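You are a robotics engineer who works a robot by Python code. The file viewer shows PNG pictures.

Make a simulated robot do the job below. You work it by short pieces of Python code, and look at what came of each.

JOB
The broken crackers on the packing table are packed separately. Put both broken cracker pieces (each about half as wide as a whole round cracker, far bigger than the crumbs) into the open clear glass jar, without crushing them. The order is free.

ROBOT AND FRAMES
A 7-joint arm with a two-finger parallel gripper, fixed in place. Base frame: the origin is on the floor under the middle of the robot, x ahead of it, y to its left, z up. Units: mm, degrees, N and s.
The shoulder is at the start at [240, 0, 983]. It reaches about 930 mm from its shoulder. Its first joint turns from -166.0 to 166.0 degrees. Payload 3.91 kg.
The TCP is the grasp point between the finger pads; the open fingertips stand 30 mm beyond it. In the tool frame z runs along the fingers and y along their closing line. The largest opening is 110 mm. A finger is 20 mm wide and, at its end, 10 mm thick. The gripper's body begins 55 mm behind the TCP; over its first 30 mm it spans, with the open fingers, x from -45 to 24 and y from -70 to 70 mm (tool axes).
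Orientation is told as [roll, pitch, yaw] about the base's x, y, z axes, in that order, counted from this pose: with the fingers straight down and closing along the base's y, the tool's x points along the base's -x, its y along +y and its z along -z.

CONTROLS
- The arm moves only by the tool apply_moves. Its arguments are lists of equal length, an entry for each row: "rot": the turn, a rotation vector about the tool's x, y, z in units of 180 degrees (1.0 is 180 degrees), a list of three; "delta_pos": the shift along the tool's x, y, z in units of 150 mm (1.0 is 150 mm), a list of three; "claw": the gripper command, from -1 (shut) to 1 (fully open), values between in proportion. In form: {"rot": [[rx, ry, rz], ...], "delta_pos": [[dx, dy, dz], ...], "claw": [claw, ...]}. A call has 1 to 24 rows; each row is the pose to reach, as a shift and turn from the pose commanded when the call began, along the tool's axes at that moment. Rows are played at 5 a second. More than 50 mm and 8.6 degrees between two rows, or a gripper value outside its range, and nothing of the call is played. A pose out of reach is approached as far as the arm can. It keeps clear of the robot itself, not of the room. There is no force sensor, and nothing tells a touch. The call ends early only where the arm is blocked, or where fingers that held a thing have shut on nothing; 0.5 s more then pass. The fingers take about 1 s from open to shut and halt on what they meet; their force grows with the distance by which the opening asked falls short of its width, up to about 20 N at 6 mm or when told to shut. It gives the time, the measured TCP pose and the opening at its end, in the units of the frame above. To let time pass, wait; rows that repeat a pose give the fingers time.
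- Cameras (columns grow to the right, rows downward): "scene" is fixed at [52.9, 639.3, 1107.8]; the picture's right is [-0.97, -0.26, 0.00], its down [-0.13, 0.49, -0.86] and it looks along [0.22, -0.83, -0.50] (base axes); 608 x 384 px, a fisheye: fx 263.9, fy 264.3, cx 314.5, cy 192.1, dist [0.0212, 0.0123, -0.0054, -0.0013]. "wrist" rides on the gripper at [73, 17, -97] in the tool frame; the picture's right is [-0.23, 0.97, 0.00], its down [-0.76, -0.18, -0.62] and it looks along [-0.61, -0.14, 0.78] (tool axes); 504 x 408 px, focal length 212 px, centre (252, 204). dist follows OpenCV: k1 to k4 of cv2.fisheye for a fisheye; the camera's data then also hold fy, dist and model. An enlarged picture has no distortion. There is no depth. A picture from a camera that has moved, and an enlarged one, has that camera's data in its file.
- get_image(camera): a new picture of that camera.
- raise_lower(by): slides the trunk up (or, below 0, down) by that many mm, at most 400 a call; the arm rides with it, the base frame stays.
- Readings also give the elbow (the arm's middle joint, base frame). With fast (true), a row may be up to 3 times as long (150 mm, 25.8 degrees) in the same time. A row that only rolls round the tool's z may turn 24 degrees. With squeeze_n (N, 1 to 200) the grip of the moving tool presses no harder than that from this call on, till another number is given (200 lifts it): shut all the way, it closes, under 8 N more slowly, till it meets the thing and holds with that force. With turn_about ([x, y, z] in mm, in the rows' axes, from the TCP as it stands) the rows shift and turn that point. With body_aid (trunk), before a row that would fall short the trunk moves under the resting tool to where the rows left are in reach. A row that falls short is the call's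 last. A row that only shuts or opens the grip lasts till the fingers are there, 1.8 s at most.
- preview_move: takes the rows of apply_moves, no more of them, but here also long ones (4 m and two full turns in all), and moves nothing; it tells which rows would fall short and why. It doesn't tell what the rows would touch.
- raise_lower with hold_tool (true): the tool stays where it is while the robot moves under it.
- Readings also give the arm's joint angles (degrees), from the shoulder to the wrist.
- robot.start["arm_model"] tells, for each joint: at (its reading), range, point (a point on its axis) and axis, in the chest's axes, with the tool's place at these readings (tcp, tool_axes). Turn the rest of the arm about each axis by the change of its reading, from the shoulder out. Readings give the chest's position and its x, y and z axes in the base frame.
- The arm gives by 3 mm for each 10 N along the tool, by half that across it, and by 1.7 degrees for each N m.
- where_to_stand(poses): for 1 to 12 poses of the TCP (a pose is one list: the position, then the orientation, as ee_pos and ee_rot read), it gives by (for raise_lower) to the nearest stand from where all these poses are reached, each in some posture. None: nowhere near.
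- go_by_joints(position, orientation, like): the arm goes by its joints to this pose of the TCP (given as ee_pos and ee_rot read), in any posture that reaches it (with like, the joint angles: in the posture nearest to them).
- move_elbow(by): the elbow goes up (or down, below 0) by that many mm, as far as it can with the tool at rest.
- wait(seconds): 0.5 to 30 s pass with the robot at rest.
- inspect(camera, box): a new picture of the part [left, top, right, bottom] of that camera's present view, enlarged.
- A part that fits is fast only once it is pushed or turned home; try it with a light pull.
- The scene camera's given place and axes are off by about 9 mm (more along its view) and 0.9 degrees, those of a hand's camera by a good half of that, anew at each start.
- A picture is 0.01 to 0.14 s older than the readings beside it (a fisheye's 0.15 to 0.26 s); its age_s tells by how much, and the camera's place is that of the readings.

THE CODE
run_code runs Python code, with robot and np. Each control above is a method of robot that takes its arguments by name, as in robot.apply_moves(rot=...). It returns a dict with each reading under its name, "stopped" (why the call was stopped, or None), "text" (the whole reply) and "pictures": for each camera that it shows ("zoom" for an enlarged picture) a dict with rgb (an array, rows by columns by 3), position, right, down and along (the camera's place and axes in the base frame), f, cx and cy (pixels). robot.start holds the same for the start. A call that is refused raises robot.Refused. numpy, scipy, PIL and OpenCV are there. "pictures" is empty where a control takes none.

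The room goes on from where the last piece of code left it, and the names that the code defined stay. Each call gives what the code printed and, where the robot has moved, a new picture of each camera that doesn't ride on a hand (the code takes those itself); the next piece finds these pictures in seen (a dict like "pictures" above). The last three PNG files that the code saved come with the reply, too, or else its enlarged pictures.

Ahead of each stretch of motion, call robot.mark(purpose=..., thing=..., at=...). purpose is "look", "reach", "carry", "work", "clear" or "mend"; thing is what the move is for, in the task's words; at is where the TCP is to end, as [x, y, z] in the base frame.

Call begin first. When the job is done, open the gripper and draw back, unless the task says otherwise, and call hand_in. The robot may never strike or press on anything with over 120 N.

Request:
begin()

```text
The code runs in /workdir/runs/start0.
clock: 0.0
ee_pos: [666.8, -28.8, 945.0]
ee_rot: [0.0, 0.0, 0.1]
grip_width: 109.8
joint angles: [57.1, 89.5, -63.5, 112.5, -79.7, 114.5, -122.5]
elbow: [461.0, -285.5, 993.6]
trunk travel left (down, up): [-498.0, 184.0]
chest position: [139.9, 0.0, 982.3]
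chest axes: [[1.0, 0.0, 0.0], [0.0, 1.0, 0.0], [0.0, 0.0, 1.0]]
at 0 s; pictures: scene
```

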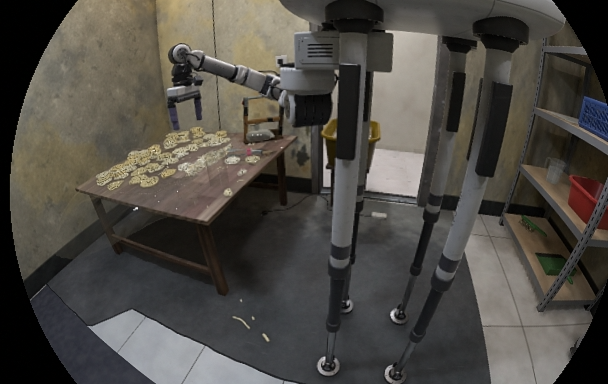

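```python
from PIL import Image
print(robot.start.keys())
print(robot.start['text'])
print(robot.start['arm_model'])
w=robot.get_image(camera='wrist')
p=w['pictures']['wrist']
print({k:v for k,v in p.items() if k!='rgb'})
Image.fromarray(p['rgb']).resize((1260,1020),Image.LANCZOS).save('w0.png')
z=robot.inspect(camera='scene',box=[70,100,310,240])
print({k:v for k,v in z['pictures']['zoom'].items() if k!='rgb'}, z['pictures']['zoom']['rgb'].shape)
Image.fromarray(z['pictures']['zoom']['rgb']).save('z0.png')
```

```text
dict_keys(['stopped', 'text', 'clock', 'ee_pos', 'ee_rot', 'grip_width', 'joint angles', 'elbow', 'trunk travel left (down, up)', 'chest position', 'chest axes', 'pictures', 'arm_model'])
clock: 0.0
ee_pos: [666.8, -28.8, 945.0]
ee_rot: [0.0, 0.0, 0.1]
grip_width: 109.8
joint angles: [57.1, 89.5, -63.5, 112.5, -79.7, 114.5, -122.5]
elbow: [461.0, -285.5, 993.6]
trunk travel left (down, up): [-498.0, 184.0]
chest position: [139.9, 0.0, 982.3]
chest axes: [[1.0, 0.0, 0.0], [0.0, 1.0, 0.0], [0.0, 0.0, 1.0]]
{'at': [57.07, 89.49, -63.53, 112.48, -79.73, 114.53, -122.48], 'range': [[-164.0, 164.0], [-66.0, 124.0], [-147.0, 147.0], [2.0, 147.0], [-164.0, 164.0], [-115.0, 115.0], [-172.0, 172.0]], 'point': [[100.0, 0.0, 100.0], [100.0, 0.0, 0.0], [158.7, -90.6, -1.0], [322.3, -285.1, 12.5], [406.4, -217.6, 66.1], [526.0, -29.7, 167.7], [526.0, -29.7, 97.7]], 'axis': [[0.0, 0.0, -1.0], [-0.8394, -0.5436, 0.0], [0.5435, -0.8393, -0.0089], [-0.3698, -0.249, 0.8951], [0.4885, 0.7674, 0.4153], [-0.8436, 0.537, 0.0], [0.0001, 0.0, -1.0]], 'slides': [False, False, False, False, False, False, False], 'tcp': [526.0, -29.7, -37.3], 'tool_axes': [[-1.0, 0.0, -0.0001], [0.0, 1.0, 0.0], [0.0001, 0.0, -1.0]]}
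{'position': array([ 594.3,  -12.6, 1042.2]), 'right': array([2.275e-01, 9.738e-01, 7.000e-04]), 'down': array([ 0.7612, -0.1783,  0.6235]), 'along': array([ 0.6074, -0.1413, -0.7818]), 'f': 212.4, 'cx': 252.0, 'cy': 204.0, 'age_s': 0.032}
{'position': array([  52.9,  639.3, 1107.8]), 'right': array([-0.9658, -0.2594,  0.    ]), 'down': array([-0.1307,  0.4869, -0.8636]), 'along': array([ 0.224 , -0.8341, -0.5041]), 'f': 455.3, 'cx': 615.7, 'cy': 361.9, 'age_s': 0.191} (608, 608, 3)
at 0 s; pictures: w0.png, z0.png
```

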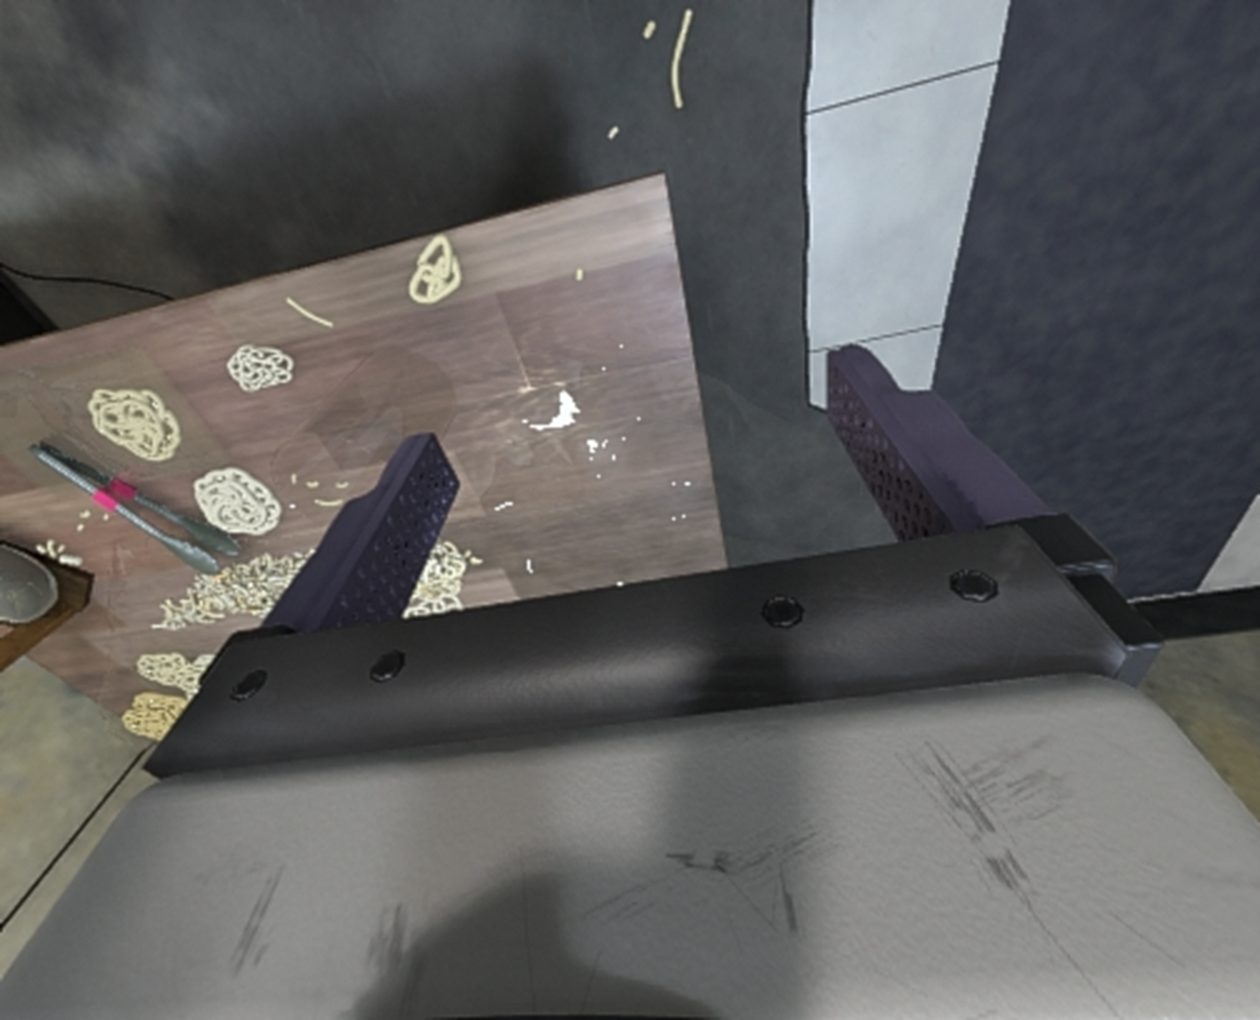

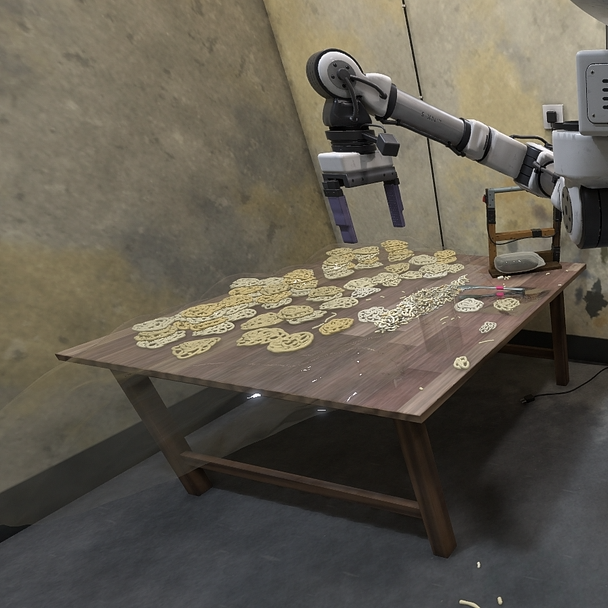

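```python
z1=robot.inspect(camera='scene',box=[180,135,270,215])['pictures']['zoom']
Image.fromarray(z1['rgb']).resize((1216,1216),Image.LANCZOS).save('z1.png')
z2=robot.inspect(camera='wrist',box=[70,70,270,250])['pictures']['zoom']
print(z2['rgb'].shape)
Image.fromarray(z2['rgb']).resize((1008,1008),Image.LANCZOS).save('z2.png')
z3=robot.inspect(camera='scene',box=[70,110,210,230])['pictures']['zoom']
Image.fromarray(z3['rgb']).resize((1216,1216),Image.LANCZOS).save('z3.png')
for z in (z1,z2,z3): print({k:v for k,v in z.items() if k!='rgb'})
```

```text
(408, 504, 3)
{'position': array([  52.9,  639.3, 1107.8]), 'right': array([-0.9658, -0.2594,  0.    ]), 'down': array([-0.1307,  0.4869, -0.8636]), 'along': array([ 0.224 , -0.8341, -0.5041]), 'f': 1545.2, 'cx': 871.1, 'cy': 415.1, 'age_s': 0.191}
{'position': array([ 594.3,  -12.6, 1042.2]), 'right': array([2.275e-01, 9.738e-01, 7.000e-04]), 'down': array([ 0.7612, -0.1783,  0.6235]), 'along': array([ 0.6074, -0.1413, -0.7818]), 'f': 481.5, 'cx': 437.9, 'cy': 303.7, 'age_s': 0.032}
{'position': array([  52.9,  639.3, 1107.8]), 'right': array([-0.9658, -0.2594,  0.    ]), 'down': array([-0.1307,  0.4869, -0.8636]), 'along': array([ 0.224 , -0.8341, -0.5041]), 'f': 661.5, 'cx': 884.0, 'cy': 386.0, 'age_s': 0.191}
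at 0 s; pictures: z1.png, z2.png, z3.png
```

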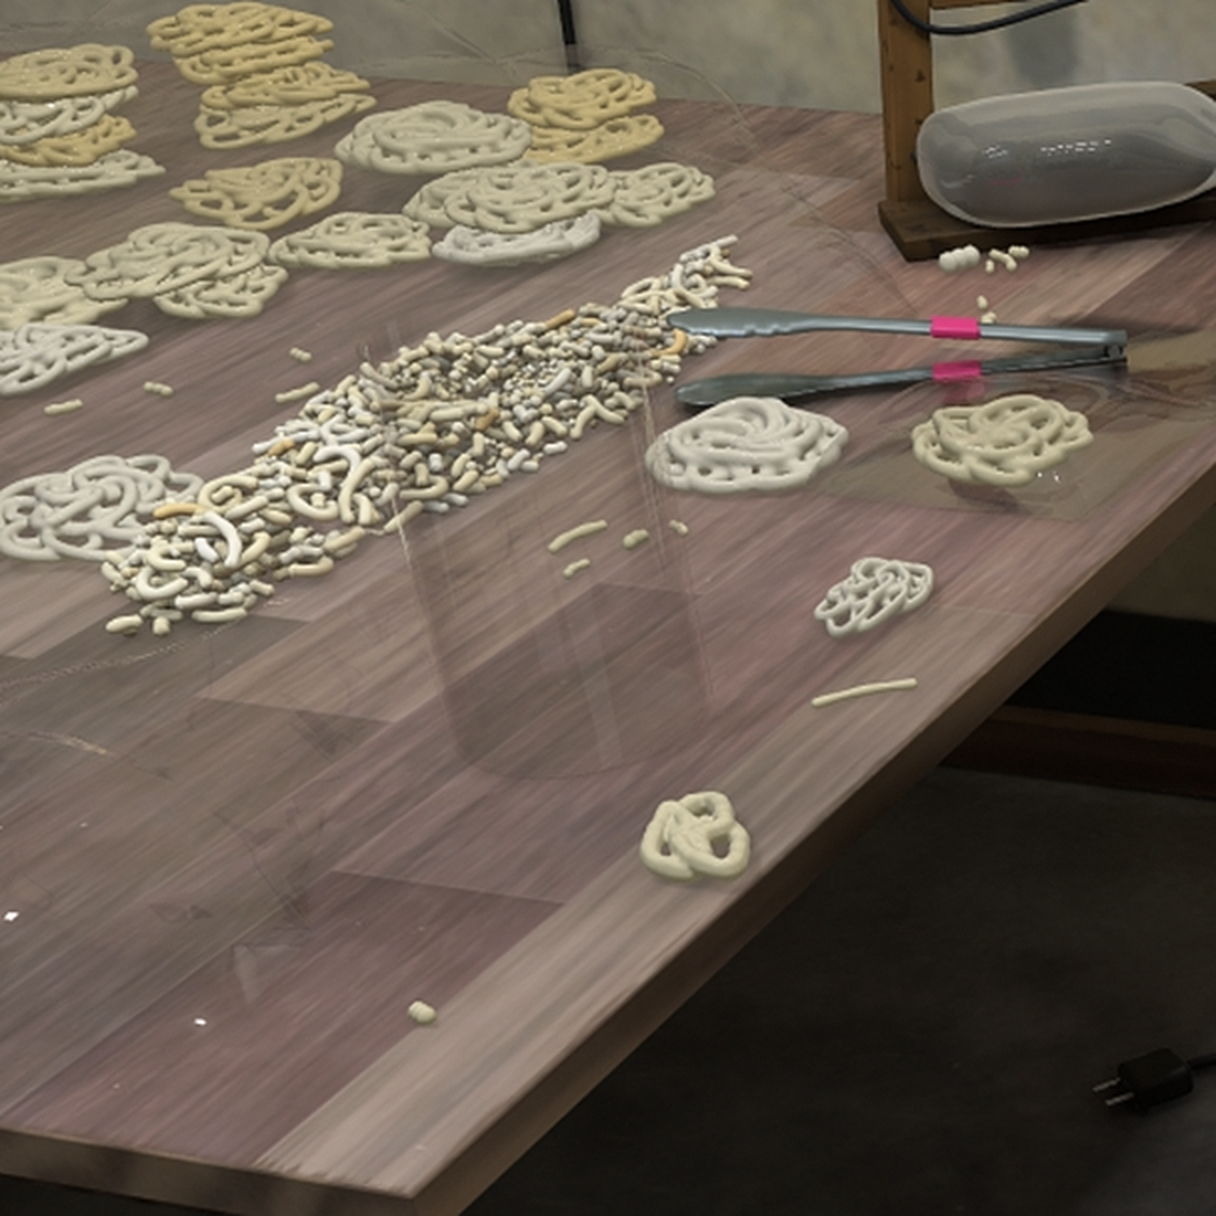

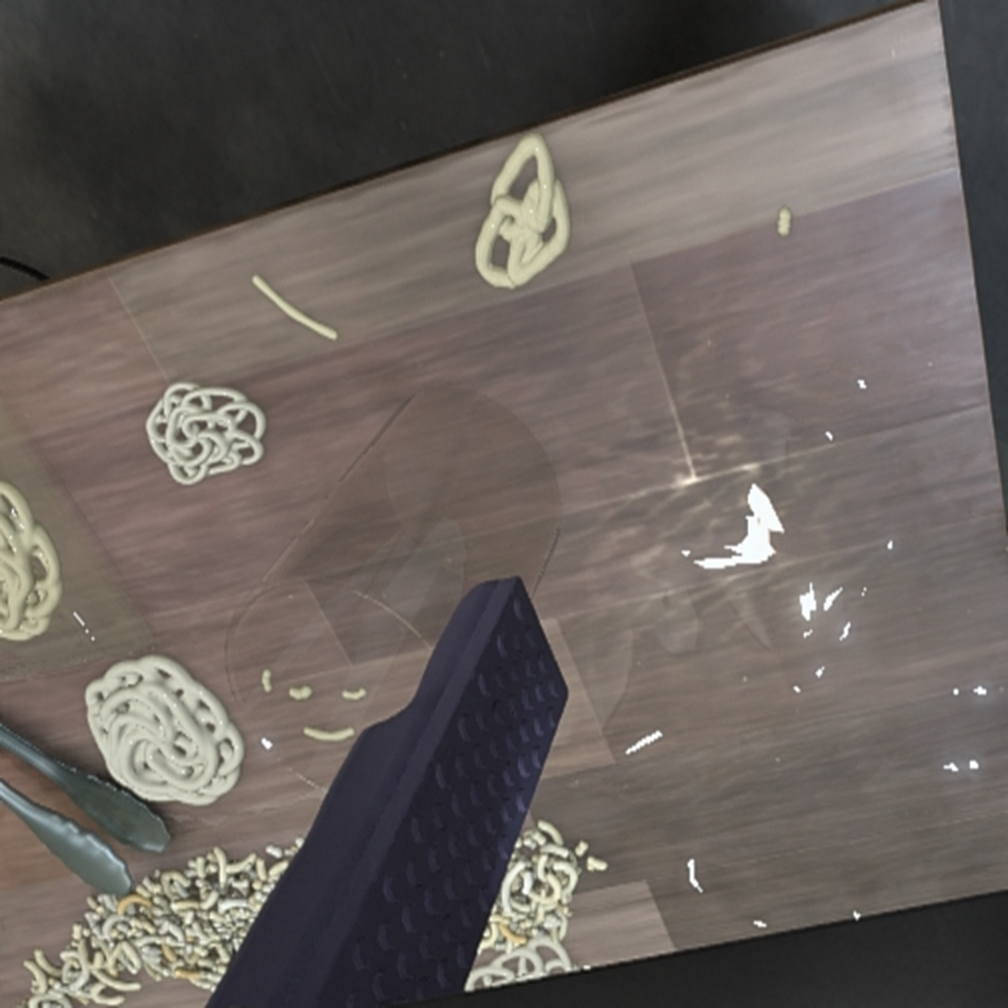

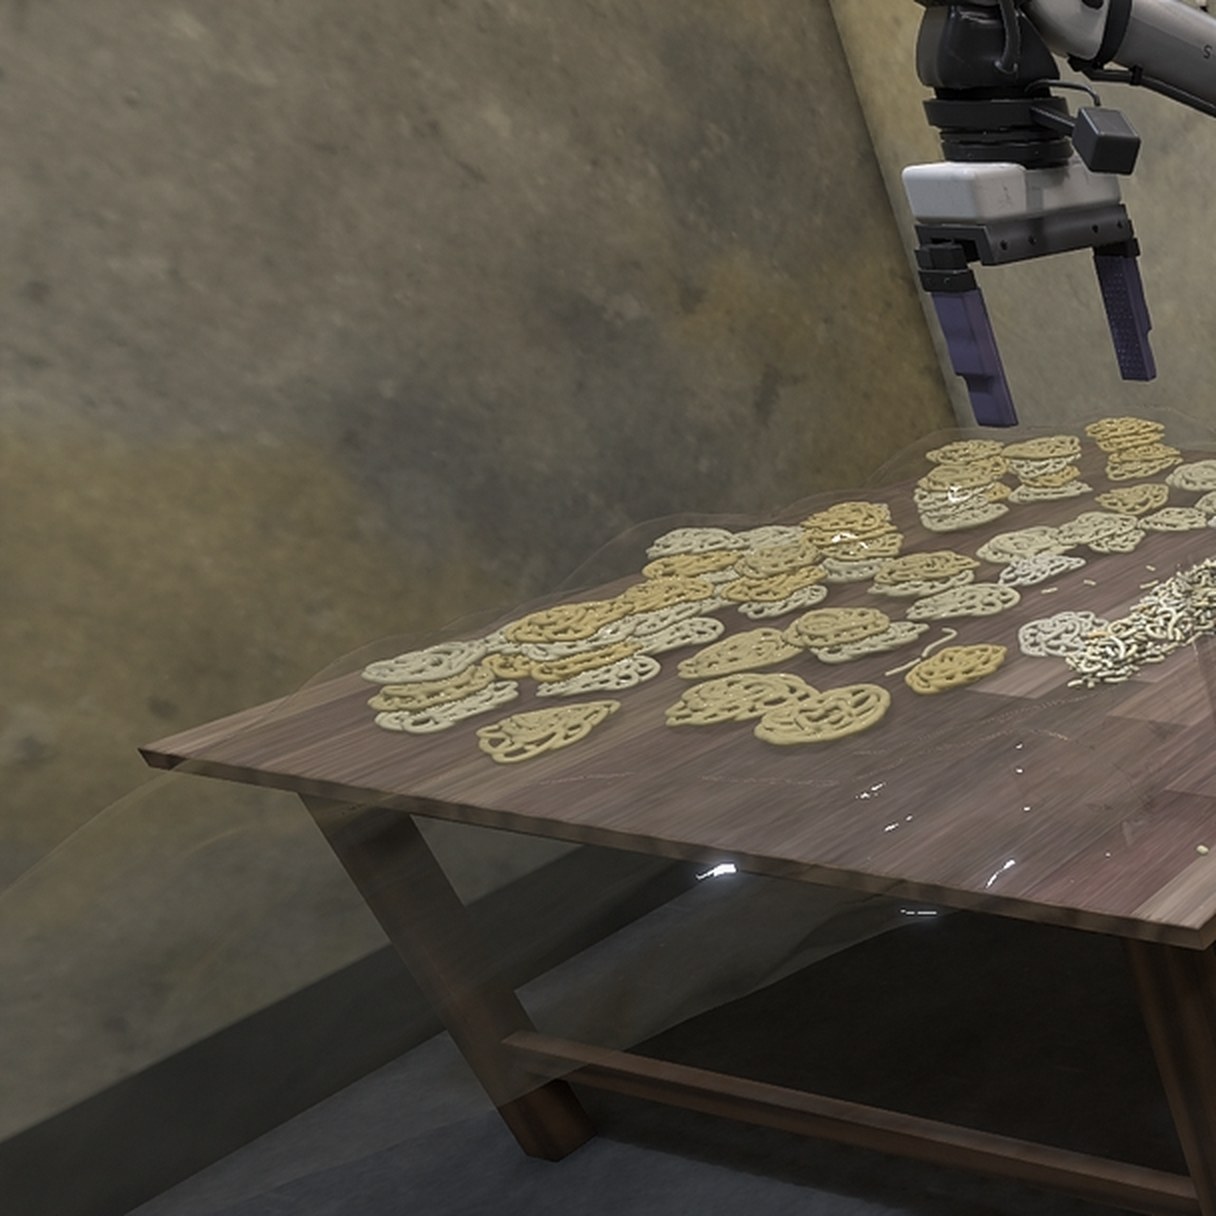

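```python
def ray(c,u,v):
    d=c['along']+c['right']*(u-c['cx'])/c['f']+c['down']*(v-c['cy'])/c['f']
    return np.array(c['position'],float), d/np.linalg.norm(d)
def tri(rs):
    A=np.zeros((3,3));b=np.zeros(3)
    for o,d in rs:
        M=np.eye(3)-np.outer(d,d);A+=M;b+=M@o
    x=np.linalg.solve(A,b)
    return x,[round(float(np.linalg.norm(np.cross(x-o,d))),1) for o,d in rs]
def onz(c,u,v,z):
    o,d=ray(c,u,v);return o+d*(z-o[2])/d[2]
def proj(c,P):
    q=np.asarray(P,float)-c['position'];a=q@c['along']
    return np.stack([c['cx']+c['f']*(q@c['right'])/a,c['cy']+c['f']*(q@c['down'])/a],-1)
np.set_printoptions(precision=1,suppress=True)
w0=p
pts={'crumb':((422,1012),(784,221)),'s1':((814,702),(334,335)),'s2':((914,684),(257,280)),'c1':((679,527),(267,681)),'c2':((636,538),(300,692)),'c3':((576,568),(354,694)),'yel':((696,836),(524,218)),'wh':((875,595),(204,432)),'whole':((748,445),(165,730)),'corner':((412,1195),(938,-2))}
for k,(a,b) in pts.items():
    print(k,*tri([ray(z1,a[0]/2,a[1]/2),ray(z2,b[0]/2,b[1]*408/1008)]))
```

```text
crumb [713.8 -88.8 525.6] [1.2, 1.2]
s1 [ 707.2 -340.7  517.5] [1.2, 1.2]
s2 [ 677.  -367.8  516.2] [1.1, 1.1]
c1 [ 870.3 -501.4  505. ] [1.4, 1.4]
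c2 [ 881.4 -483.2  506.1] [1.2, 1.2]
c3 [ 891.4 -449.3  505. ] [0.7, 0.7]
yel [ 683.3 -214.4  528.7] [0.2, 0.2]
wh [ 731.  -437.   518.4] [2.4, 2.4]
whole [ 881.1 -584.1  511.4] [2.3, 2.3]
corner [654.6   1.3 525.4] [2.0, 2.0]
at 0 s; pictures: none, as the robot has not moved
```

```python
import cv2
def enh(rgb,s=2,clip=4):
    l=cv2.cvtColor(rgb,cv2.COLOR_RGB2LAB);l[...,0]=cv2.createCLAHE(clip,(4,4)).apply(l[...,0])
    r=cv2.cvtColor(l,cv2.COLOR_LAB2RGB)
    return cv2.resize(r,None,fx=s,fy=s,interpolation=cv2.INTER_CUBIC)
def up(rgb,s=2): return cv2.resize(rgb,None,fx=s,fy=s,interpolation=cv2.INTER_CUBIC)
def save(a,n): Image.fromarray(a).save(n)
def zoom(cam,box,n=1):
    zs=[robot.inspect(camera=cam,box=box)['pictures']['zoom'] for i in range(n)]
    z=dict(zs[0]);z['rgb']=np.mean([q['rgb'].astype(float) for q in zs],0).round().astype(np.uint8);return z
z4=zoom('scene',[195,148,245,198],4)
save(enh(z4['rgb']),'z4.png')
z5=zoom('wrist',[100,125,200,215],4)
save(enh(z5['rgb']),'z5.png')
for z in (z4,z5): print({k:v for k,v in z.items() if k!='rgb'},z['rgb'].shape)
```

```text
{'position': array([  52.9,  639.3, 1107.8]), 'right': array([-1. , -0.3,  0. ]), 'down': array([-0.1,  0.5, -0.9]), 'along': array([ 0.2, -0.8, -0.5]), 'f': 2268.1, 'cx': 1162.6, 'cy': 480.8, 'age_s': 0.191} (608, 608, 3)
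{'position': array([ 594.3,  -12.6, 1042.2]), 'right': array([0.2, 1. , 0. ]), 'down': array([ 0.8, -0.2,  0.6]), 'along': array([ 0.6, -0.1, -0.8]), 'f': 963.0, 'cx': 714.4, 'cy': 358.1, 'age_s': 0.032} (408, 504, 3)
at 0 s; pictures: z4.png, z5.png
```

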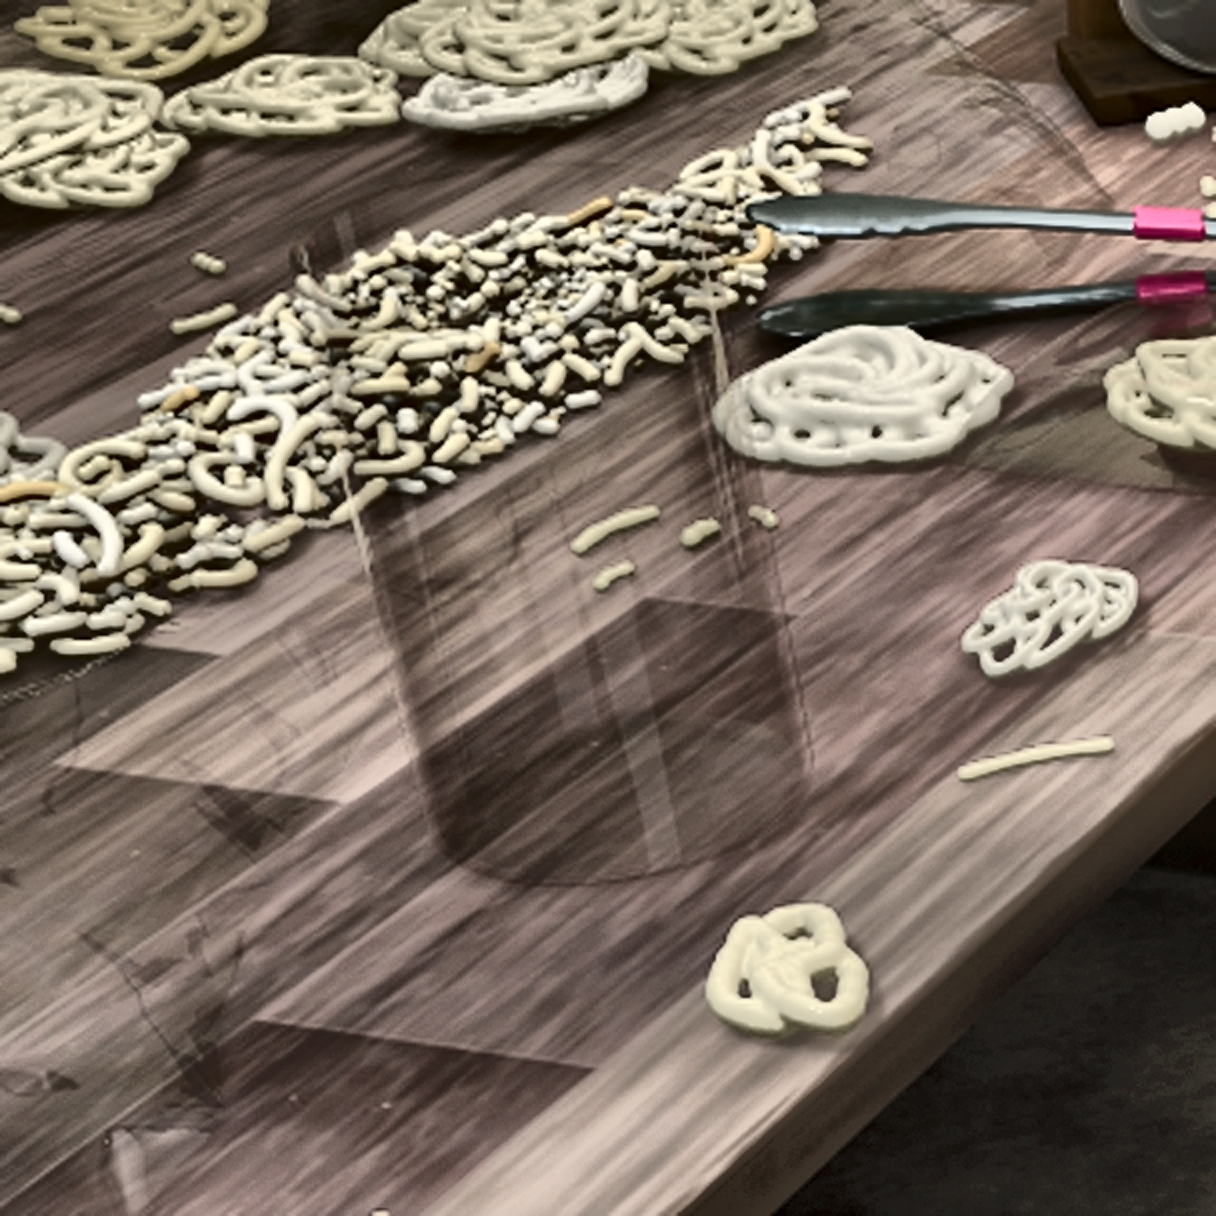

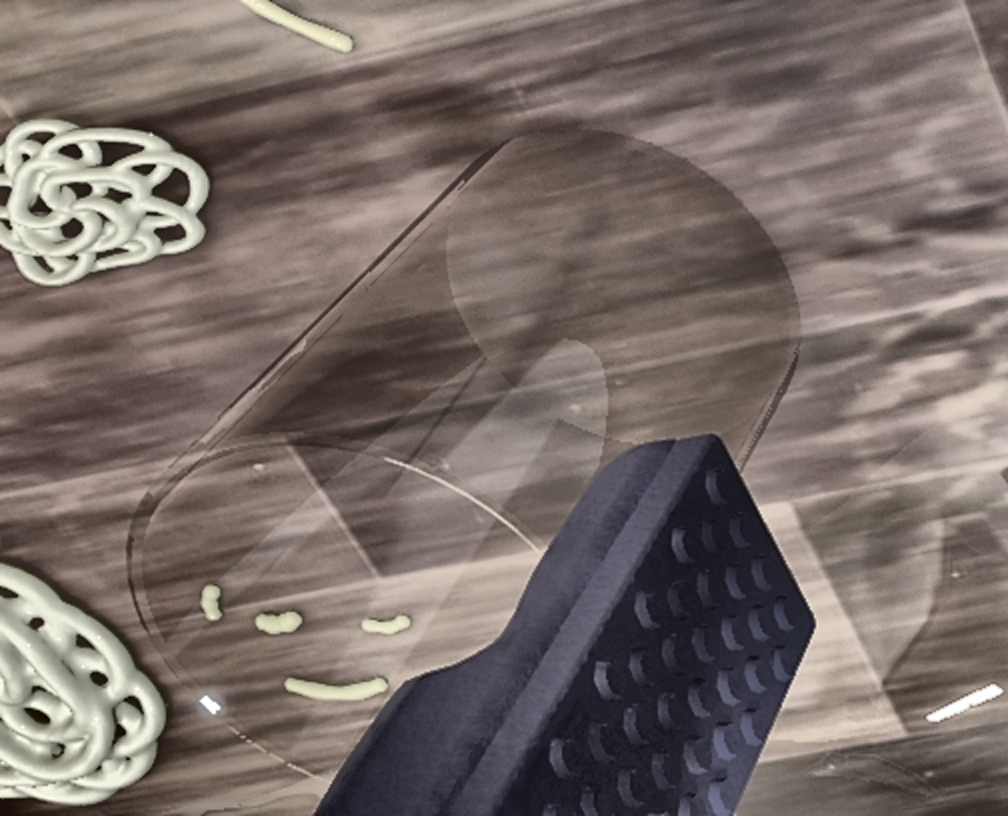

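```python
from scipy.optimize import least_squares
from scipy.spatial.transform import Rotation as Rt
base5=np.array([(510,138),(570,128),(650,145),(730,195),(785,270),(801,330),(447,250),(465,320),(490,360),(560,420),(620,440)])/2
rim5=np.array([(230,442),(290,434),(385,458),(470,495),(535,548),(150,500),(130,550),(140,610),(210,705),(260,745),(315,778)])/2
def circ(P):
    r=least_squares(lambda x:np.hypot(P[:,0]-x[0],P[:,1]-x[1])-x[2],[*P[:,:2].mean(0),50]);return r.x,np.abs(r.fun).max()
print(circ(np.array([onz(z5,*q,520) for q in base5])))
for h in (640,660,680,700,720): print(h,circ(np.array([onz(z5,*q,h) for q in rim5])))
z6=zoom('scene',[215,280,285,350],2);save(up(z6['rgb']),'z6.png')
z7=zoom('wrist',[225,0,305,80],2);save(up(z7['rgb']),'z7.png')
z8=zoom('scene',[155,80,215,140],2);a=up(z8['rgb'])
tcp=np.array(robot.start['ee_pos'])
for sy in (-1,1):
  for yy in (55,65):
    for sx in (-10,10):
        q=proj(z8,tcp+[sx,sy*yy,-30])*2;cv2.circle(a,(int(q[0]),int(q[1])),3,(255,0,0),-1)
save(a,'z8.png')
```

```text
(array([ 791.4, -302.4,   50.6]), np.float64(1.4071922732310398))
640 (array([ 817.4, -345.1,   57.1]), np.float64(1.7003195872461916))
660 (array([ 806.3, -328.6,   54.2]), np.float64(1.615768636292998))
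680 (array([ 795.2, -312.1,   51.4]), np.float64(1.53121768423388))
700 (array([ 784.1, -295.5,   48.5]), np.float64(1.446666732858212))
720 (array([ 773. , -279. ,   45.7]), np.float64(1.3621157813462261))
at 0 s; pictures: z6.png, z7.png, z8.png
```

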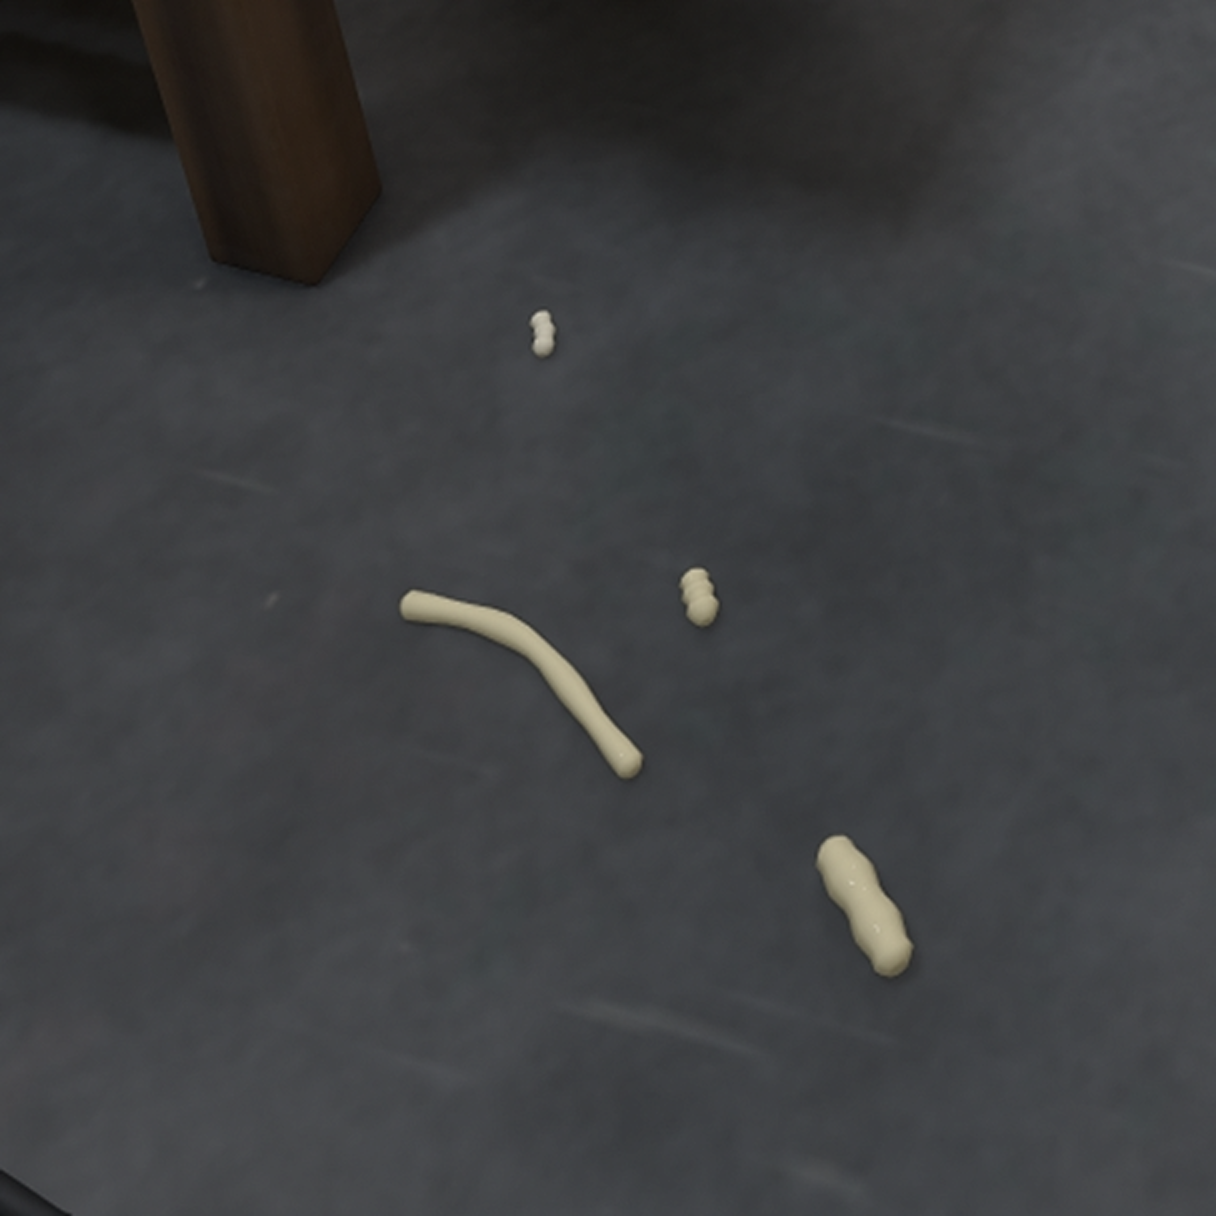

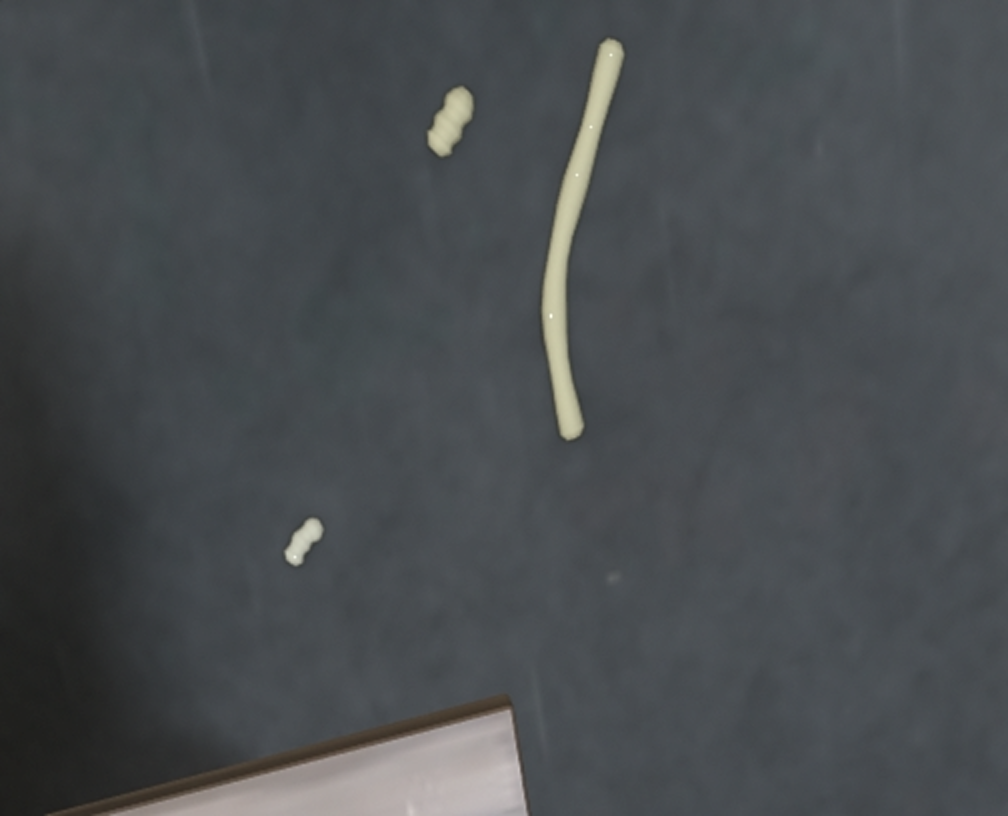

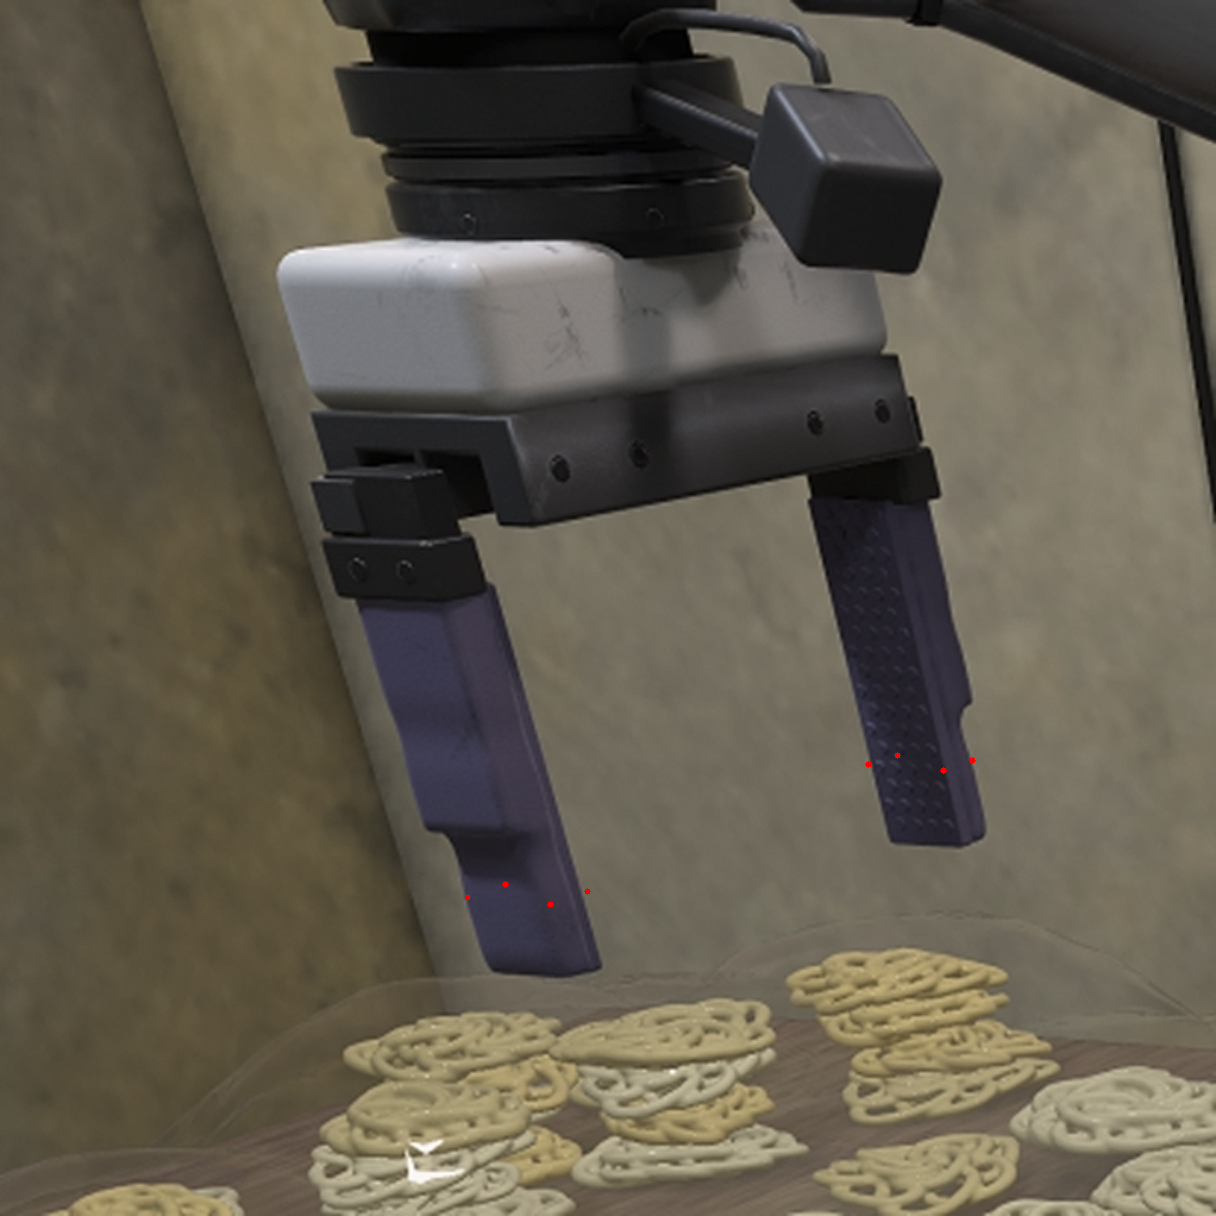

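```python
z9=zoom('wrist',[295,125,425,260],2);save(up(z9['rgb']),'z9.png')
z10=zoom('wrist',[0,125,130,245],2);save(up(z10['rgb']),'z10.png')
z11=zoom('wrist',[140,80,210,135],2);save(up(z11['rgb']),'z11.png')
```

```text
at 0 s; pictures: z9.png, z10.png, z11.png
```

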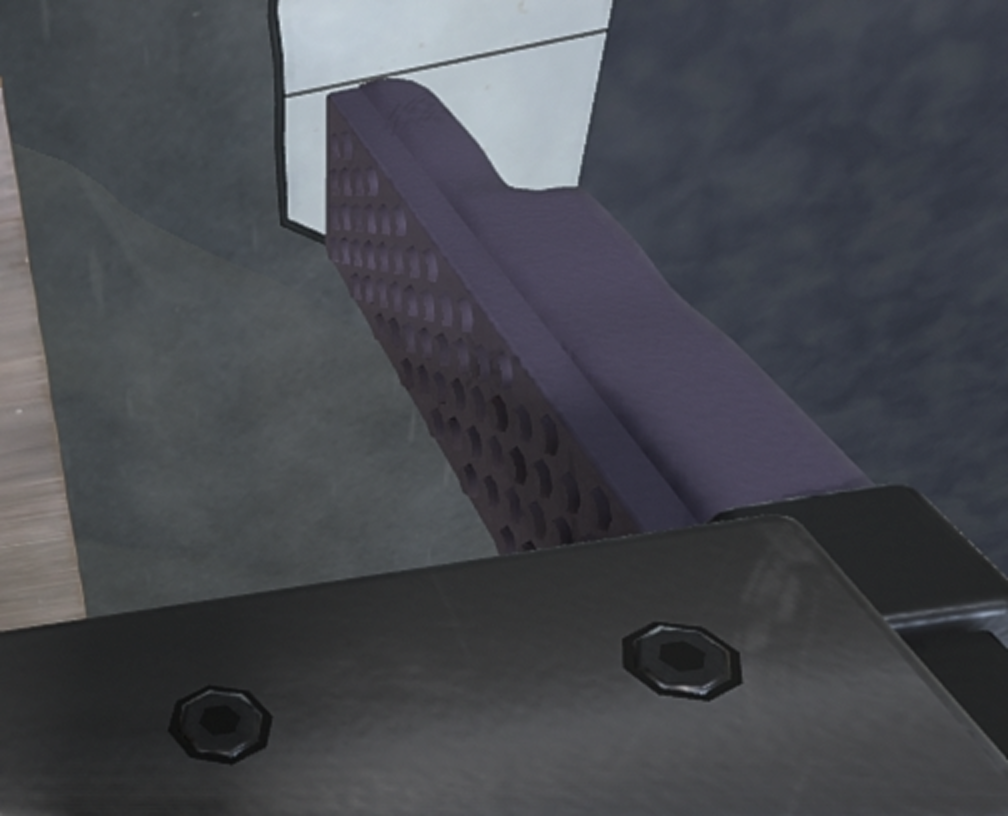

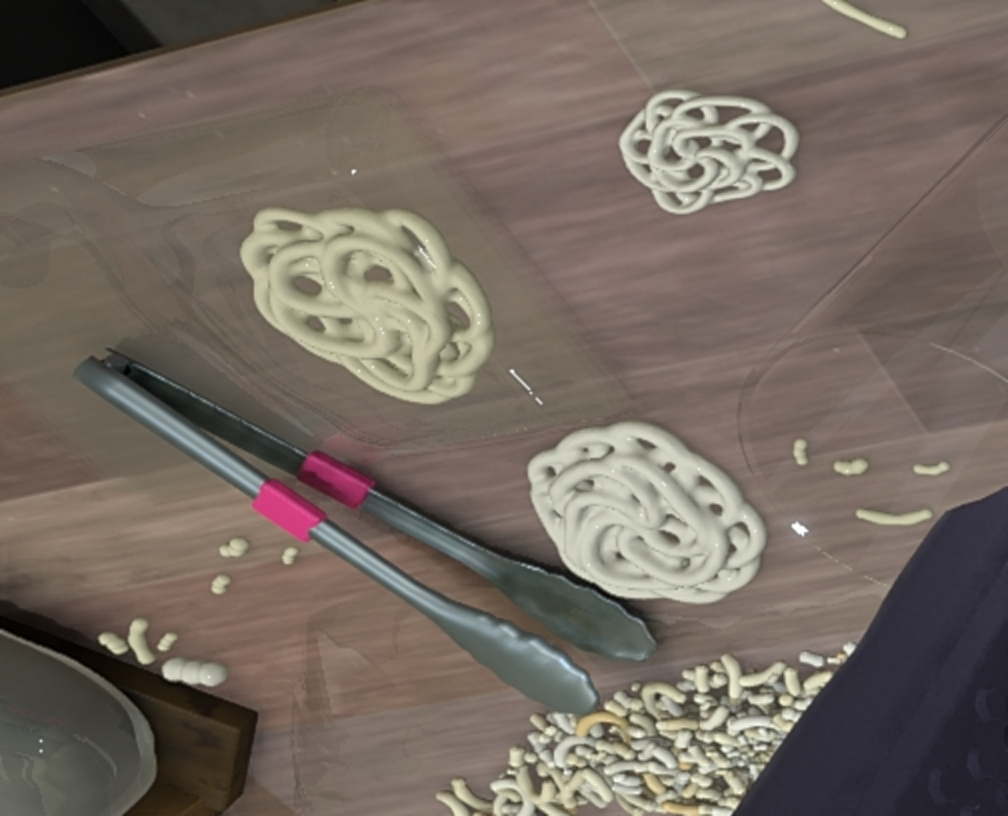

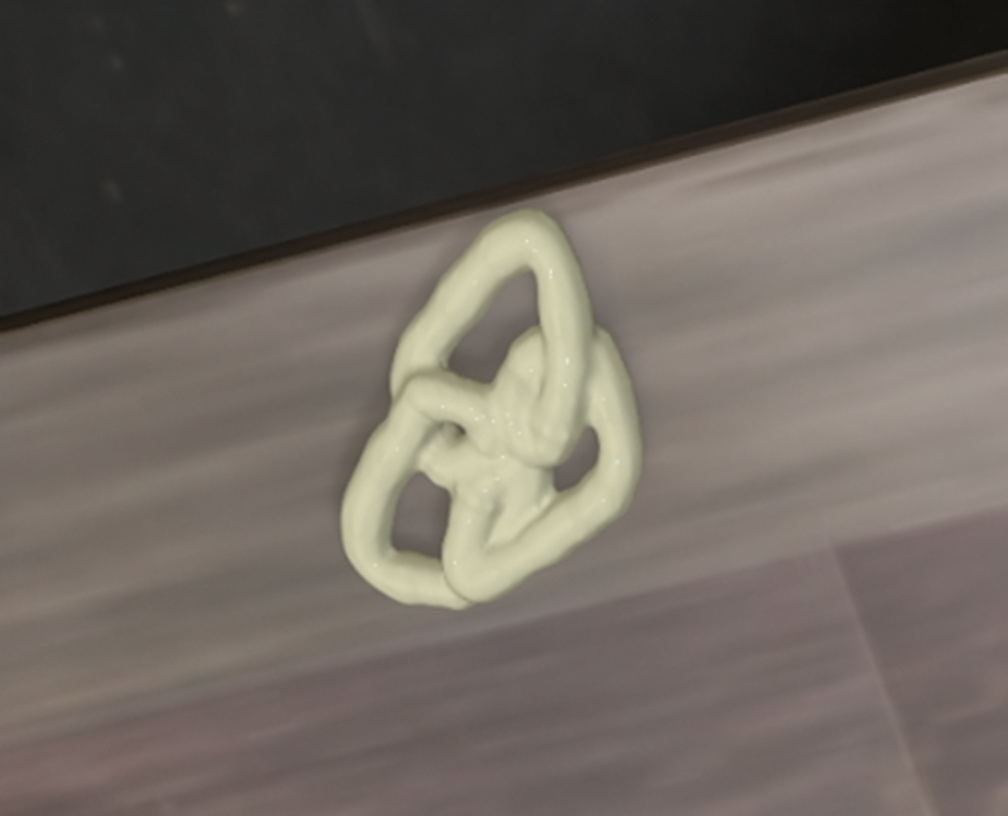

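```python
def cor(c,x):
    B=np.stack([c['right'],c['down'],c['along']],1)
    U,_,Vt=np.linalg.svd(B);B=U@Vt
    B2=B@Rt.from_rotvec(np.radians(x[3:6])).as_matrix()
    d=dict(c);d['position']=c['position']+B@x[:3];d['right'],d['down'],d['along']=B2.T;return d
def isS(c): return abs(c['position'][1]-639.3)<1
# name: (kind, height above plane, observations in x2 pixels)
obs={
'crumb':('t',3,[(z1,422,1012),(z2,784,221*816/1008)]),
's1':('t',2,[(z4,966,773),(z5,345,44)]),
's2':('t',2,[(z4,1107,745),(z2,257,280*816/1008)]),
'c1':('t',2.5,[(z4,764,517),(z5,211,602)]),
'c2':('t',3,[(z4,700,532),(z5,279,623)]),
'c3':('t',2.5,[(z4,614,574),(z5,387,626)]),
'corner':('t',0,[(z1,412,1195),(z7,512,708)]),
'plank':('t',0,[(z4,597,1070),(z11,832,543)]),
'plank2':('t',0,[(z4,648,598),(z5,380,579)]),
'wc':('t',5,[(z4,1175,121),(z10,195,672)]),
'f1':('f',5,[(z6,542,333),(z7,304,541)]),
'f2':('f',7,[(z6,699,597),(z7,451,121)]),
'f3':('f',7,[(z6,415,605),(z7,571,427)]),
'f4':('f',7,[(z6,627,762),(z7,611,52)]),
}
known=[(tcp+[10,-55,-30],z8,890,842),(tcp+[-10,-55,-30],z8,962,847),(tcp+[-10,55,-30],z8,600,966),
(tcp+[-10,-55,-30],z5,718,437),(tcp+[10,-55,-30],z5,815,622),(tcp+[-10,55,-30],z9,329,95),(tcp+[10,55,-30],z9,328,256)]
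def bundle():
    names=list(obs)
    P0=np.array([tri([ray(c,u/2,v/2) for c,u,v in obs[n][2]])[0] for n in names])
    def res(x):
        xs,xw,zt=x[:6],x[6:12],x[12];P=x[13:].reshape(-1,3)
        r=list(xs/[6,6,9,.6,.6,.6])+list(xw/[3,3,5,.35,.35,.35])
        def e(Pp,c,u,v,s):
            cc=cor(c,xs if isS(c) else xw)
            dist=np.linalg.norm(Pp-cc['position'])
            sg=np.hypot(2,c['f']*s/dist)
            return list((proj(cc,Pp)-[u/2,v/2])/sg)
        for n,Pp in zip(names,P):
            k,h,o=obs[n]
            if k=='t': r.append((Pp[2]-zt-h)/1.0)
            if k=='f': r.append((Pp[2]-h-2)/4)
            for c,u,v in o: r+=e(Pp,c,u,v,.4)
        for Pp,c,u,v in known: r+=e(Pp,c,u,v,.7)
        return np.array(r)
    s=least_squares(res,np.r_[np.zeros(12),520,P0.ravel()])
    cov=np.linalg.inv(s.jac.T@s.jac)
    print('scene',s.x[:6].round(2).tolist(),'wrist',s.x[6:12].round(2).tolist(),'zt',s.x[12],'+-',cov[12,12]**.5,'cost',s.cost,np.abs(s.fun).max())
    return s.x[:6],s.x[6:12],s.x[12],dict(zip(names,s.x[13:].reshape(-1,3)))
xs,xw,zt,PP=bundle();print(PP)
C=lambda c:cor(c,xs if isS(c) else xw)
print(circ(np.array([onz(C(z5),*q,zt) for q in base5])))
for h in (150,160,170,180): print(h,circ(np.array([onz(C(z5),*q,zt+h) for q in rim5])))
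def ortho(c,cx,cy,z,half=60,s=8):
    # picture up = +x, left = +y
    n=int(2*half*s);g=(np.arange(n)-n/2)/s
    P=np.stack([cx-g[:,None]+0*g[None,:],cy-g[None,:]+0*g[:,None],np.full((n,n),z)],-1)
    m=proj(C(c),P).astype(np.float32)-0.5
    a=cv2.remap(c['rgb'],m[...,0],m[...,1],cv2.INTER_CUBIC)
    for k in range(-int(half//10)*10,int(half)+1,10):
        q=int(n/2+k*s);o=a.copy();cv2.line(o,(q,0),(q,n),(0,255,255),1);cv2.line(o,(0,q),(n,q),(0,255,255),1);a=cv2.addWeighted(a,.7,o,.3,0)
        if k%20==0:
            cv2.putText(a,str(int(cy-k)),(q+2,14),0,.45,(255,255,0));cv2.putText(a,str(int(cx-k)),(2,q-2),0,.45,(255,255,0))
    return a
save(np.hstack([ortho(z11,680,-215,zt+10,50,6),ortho(z10,730,-435,zt+8,50,6)]),'o.png')
```

```text
scene [1.95, 0.2, 4.71, 0.93, -0.45, 0.43] wrist [1.39, 2.92, -4.66, 0.04, -0.01, -0.4] zt 549.1663092616078 +- 1.537350068088137 cost 7.05816925702515 1.5471450963600326
{'crumb': array([709.4, -85.2, 552.3]), 's1': array([ 701.1, -324.9,  551.2]), 's2': array([ 672.2, -350. ,  551.1]), 'c1': array([ 849.7, -464.9,  551.6]), 'c2': array([ 861.4, -448.5,  552.2]), 'c3': array([ 870. , -416.1,  551.6]), 'corner': array([652.2,   1.6, 549.3]), 'plank': array([ 708.2, -164.7,  549.2]), 'plank2': array([ 854.7, -409.9,  549. ]), 'wc': array([ 898.5, -821.5,  554.2]), 'f1': array([643. , -53.4,   7.6]), 'f2': array([535.8,  27.1,   9.1]), 'f3': array([630.6,  54.3,   8. ]), 'f4': array([530.9,  85.7,   9.4])}
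(array([ 783.1, -289.3,   48.5]), np.float64(1.2873049322330559))
150 (array([ 788.8, -300.4,   49.7]), np.float64(1.3904115664155583))
160 (array([ 783.2, -292.1,   48.3]), np.float64(1.3505139450952726))
170 (array([ 777.7, -283.8,   46.8]), np.float64(1.3106163236251902))
180 (array([ 772.1, -275.5,   45.4]), np.float64(1.270718702233843))
at 0 s; pictures: o.png
```

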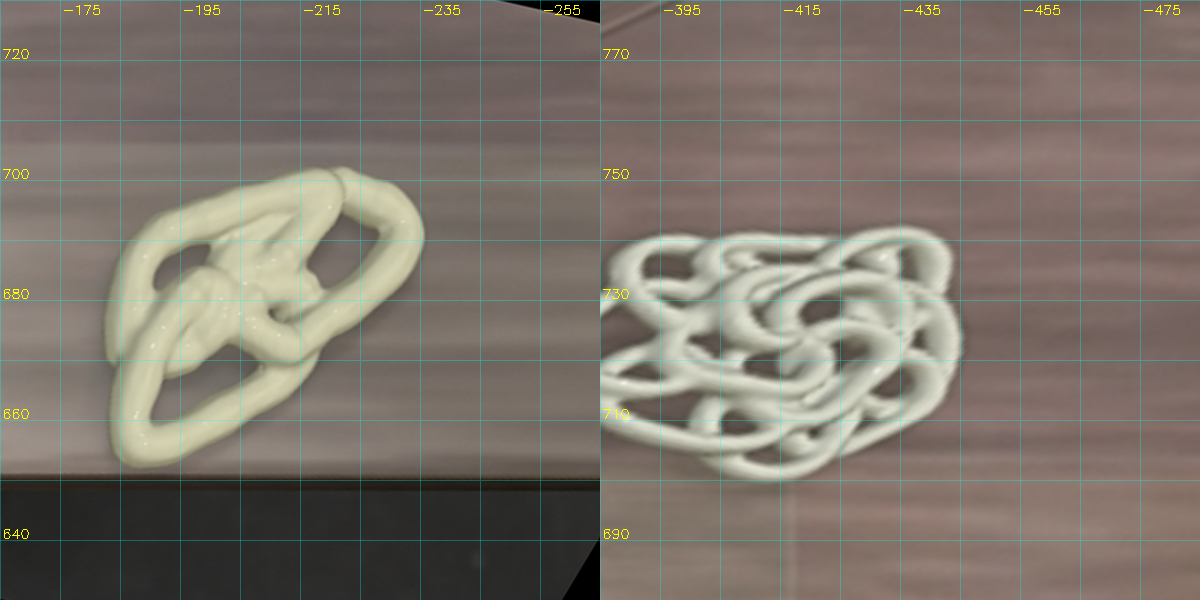

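```python
def onplane(c,u,v,ax,val):
    o,d=ray(C(c),u/2,v/2);return o+d*(val-o[ax])/d[ax]
T=lambda P:(P-tcp)*[-1,1,-1]
print('purple top inner',T(onplane(z8,497,587,1,tcp[1]+55)))
print('block top inner',T(onplane(z8,474,537,1,tcp[1]+57)))
print('step',T(onplane(z8,505,830,0,tcp[0]-10)), 'purple top outer',T(onplane(z8,447,603,0,tcp[0]-10)))
print('rail corner',T(tri([ray(C(z8),530/2,527/2),ray(C(z9),790/2,517/2)])[0]))
print('rail other',T(onplane(z8,920,440,0,tcp[0]-24)))
print('white',T(onplane(z8,278,265,1,tcp[1]+60)),T(onplane(z8,470,265,1,tcp[1]+60)))
for q in [(848,180),(942,180),(915,272),(890,97),(775,86),(750,175),(800,262)]: print('cam',T(onplane(z8,*q,1,tcp[1]+20)))
R0=np.diag([-1.,1,-1])
def Rm(rpy): return Rt.from_euler('xyz',rpy,degrees=True).as_matrix()@R0
def rpy(R): return Rt.from_matrix(R@R0).as_euler('xyz',degrees=True)
print(Rm([0,20,-90]))
for poses in ([[679,-207,582,0,0,-65],[783,-290,775,0,0,-65],[783,-290,662,0,0,-65]],[[722,-422,583,0,20,-90],[722,-440,680,0,20,-90],[783,-290,785,0,0,-90]]):
    print(robot.where_to_stand(poses=poses)['text'])
a=enh(z4['rgb'])
th=np.linspace(0,2*np.pi,48)
for h in (0,162):
    for q in proj(C(z4),np.stack([783+48.5*np.cos(th),-290+48.5*np.sin(th),0*th+zt+h],1))*2: cv2.circle(a,(int(q[0]),int(q[1])),2,(0,255,255),-1)
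save(a,'j.png')
z12=zoom('scene',[220,163,254,197],2);save(up(z12['rgb']),'z12.png')
```

```text
purple top inner [ 10.4  55.  -43.6]
block top inner [ 10.4  57.  -53. ]
step [10.  69.5 -0.7] purple top outer [ 10.   67.4 -42.6]
rail corner [ 21.8  54.1 -54.2]
rail other [ 24.  -54.9 -56.6]
white [ -13.4   60.  -100.4] [  30.1   60.  -101. ]
cam [  82.9   20.  -112.7]
cam [ 103.5   20.  -112.9]
cam [ 93.1  20.  -97.1]
cam [  96.2   20.  -126.6]
cam [  71.6   20.  -128.4]
cam [  61.3   20.  -113.4]
cam [ 67.9  20.  -98.5]
[[-0.   1.  -0. ]
 [ 0.9  0.   0.3]
 [ 0.3 -0.  -0.9]]
by: 0.0
by: None
at 0 s; pictures: scene, j.png, z12.png
```

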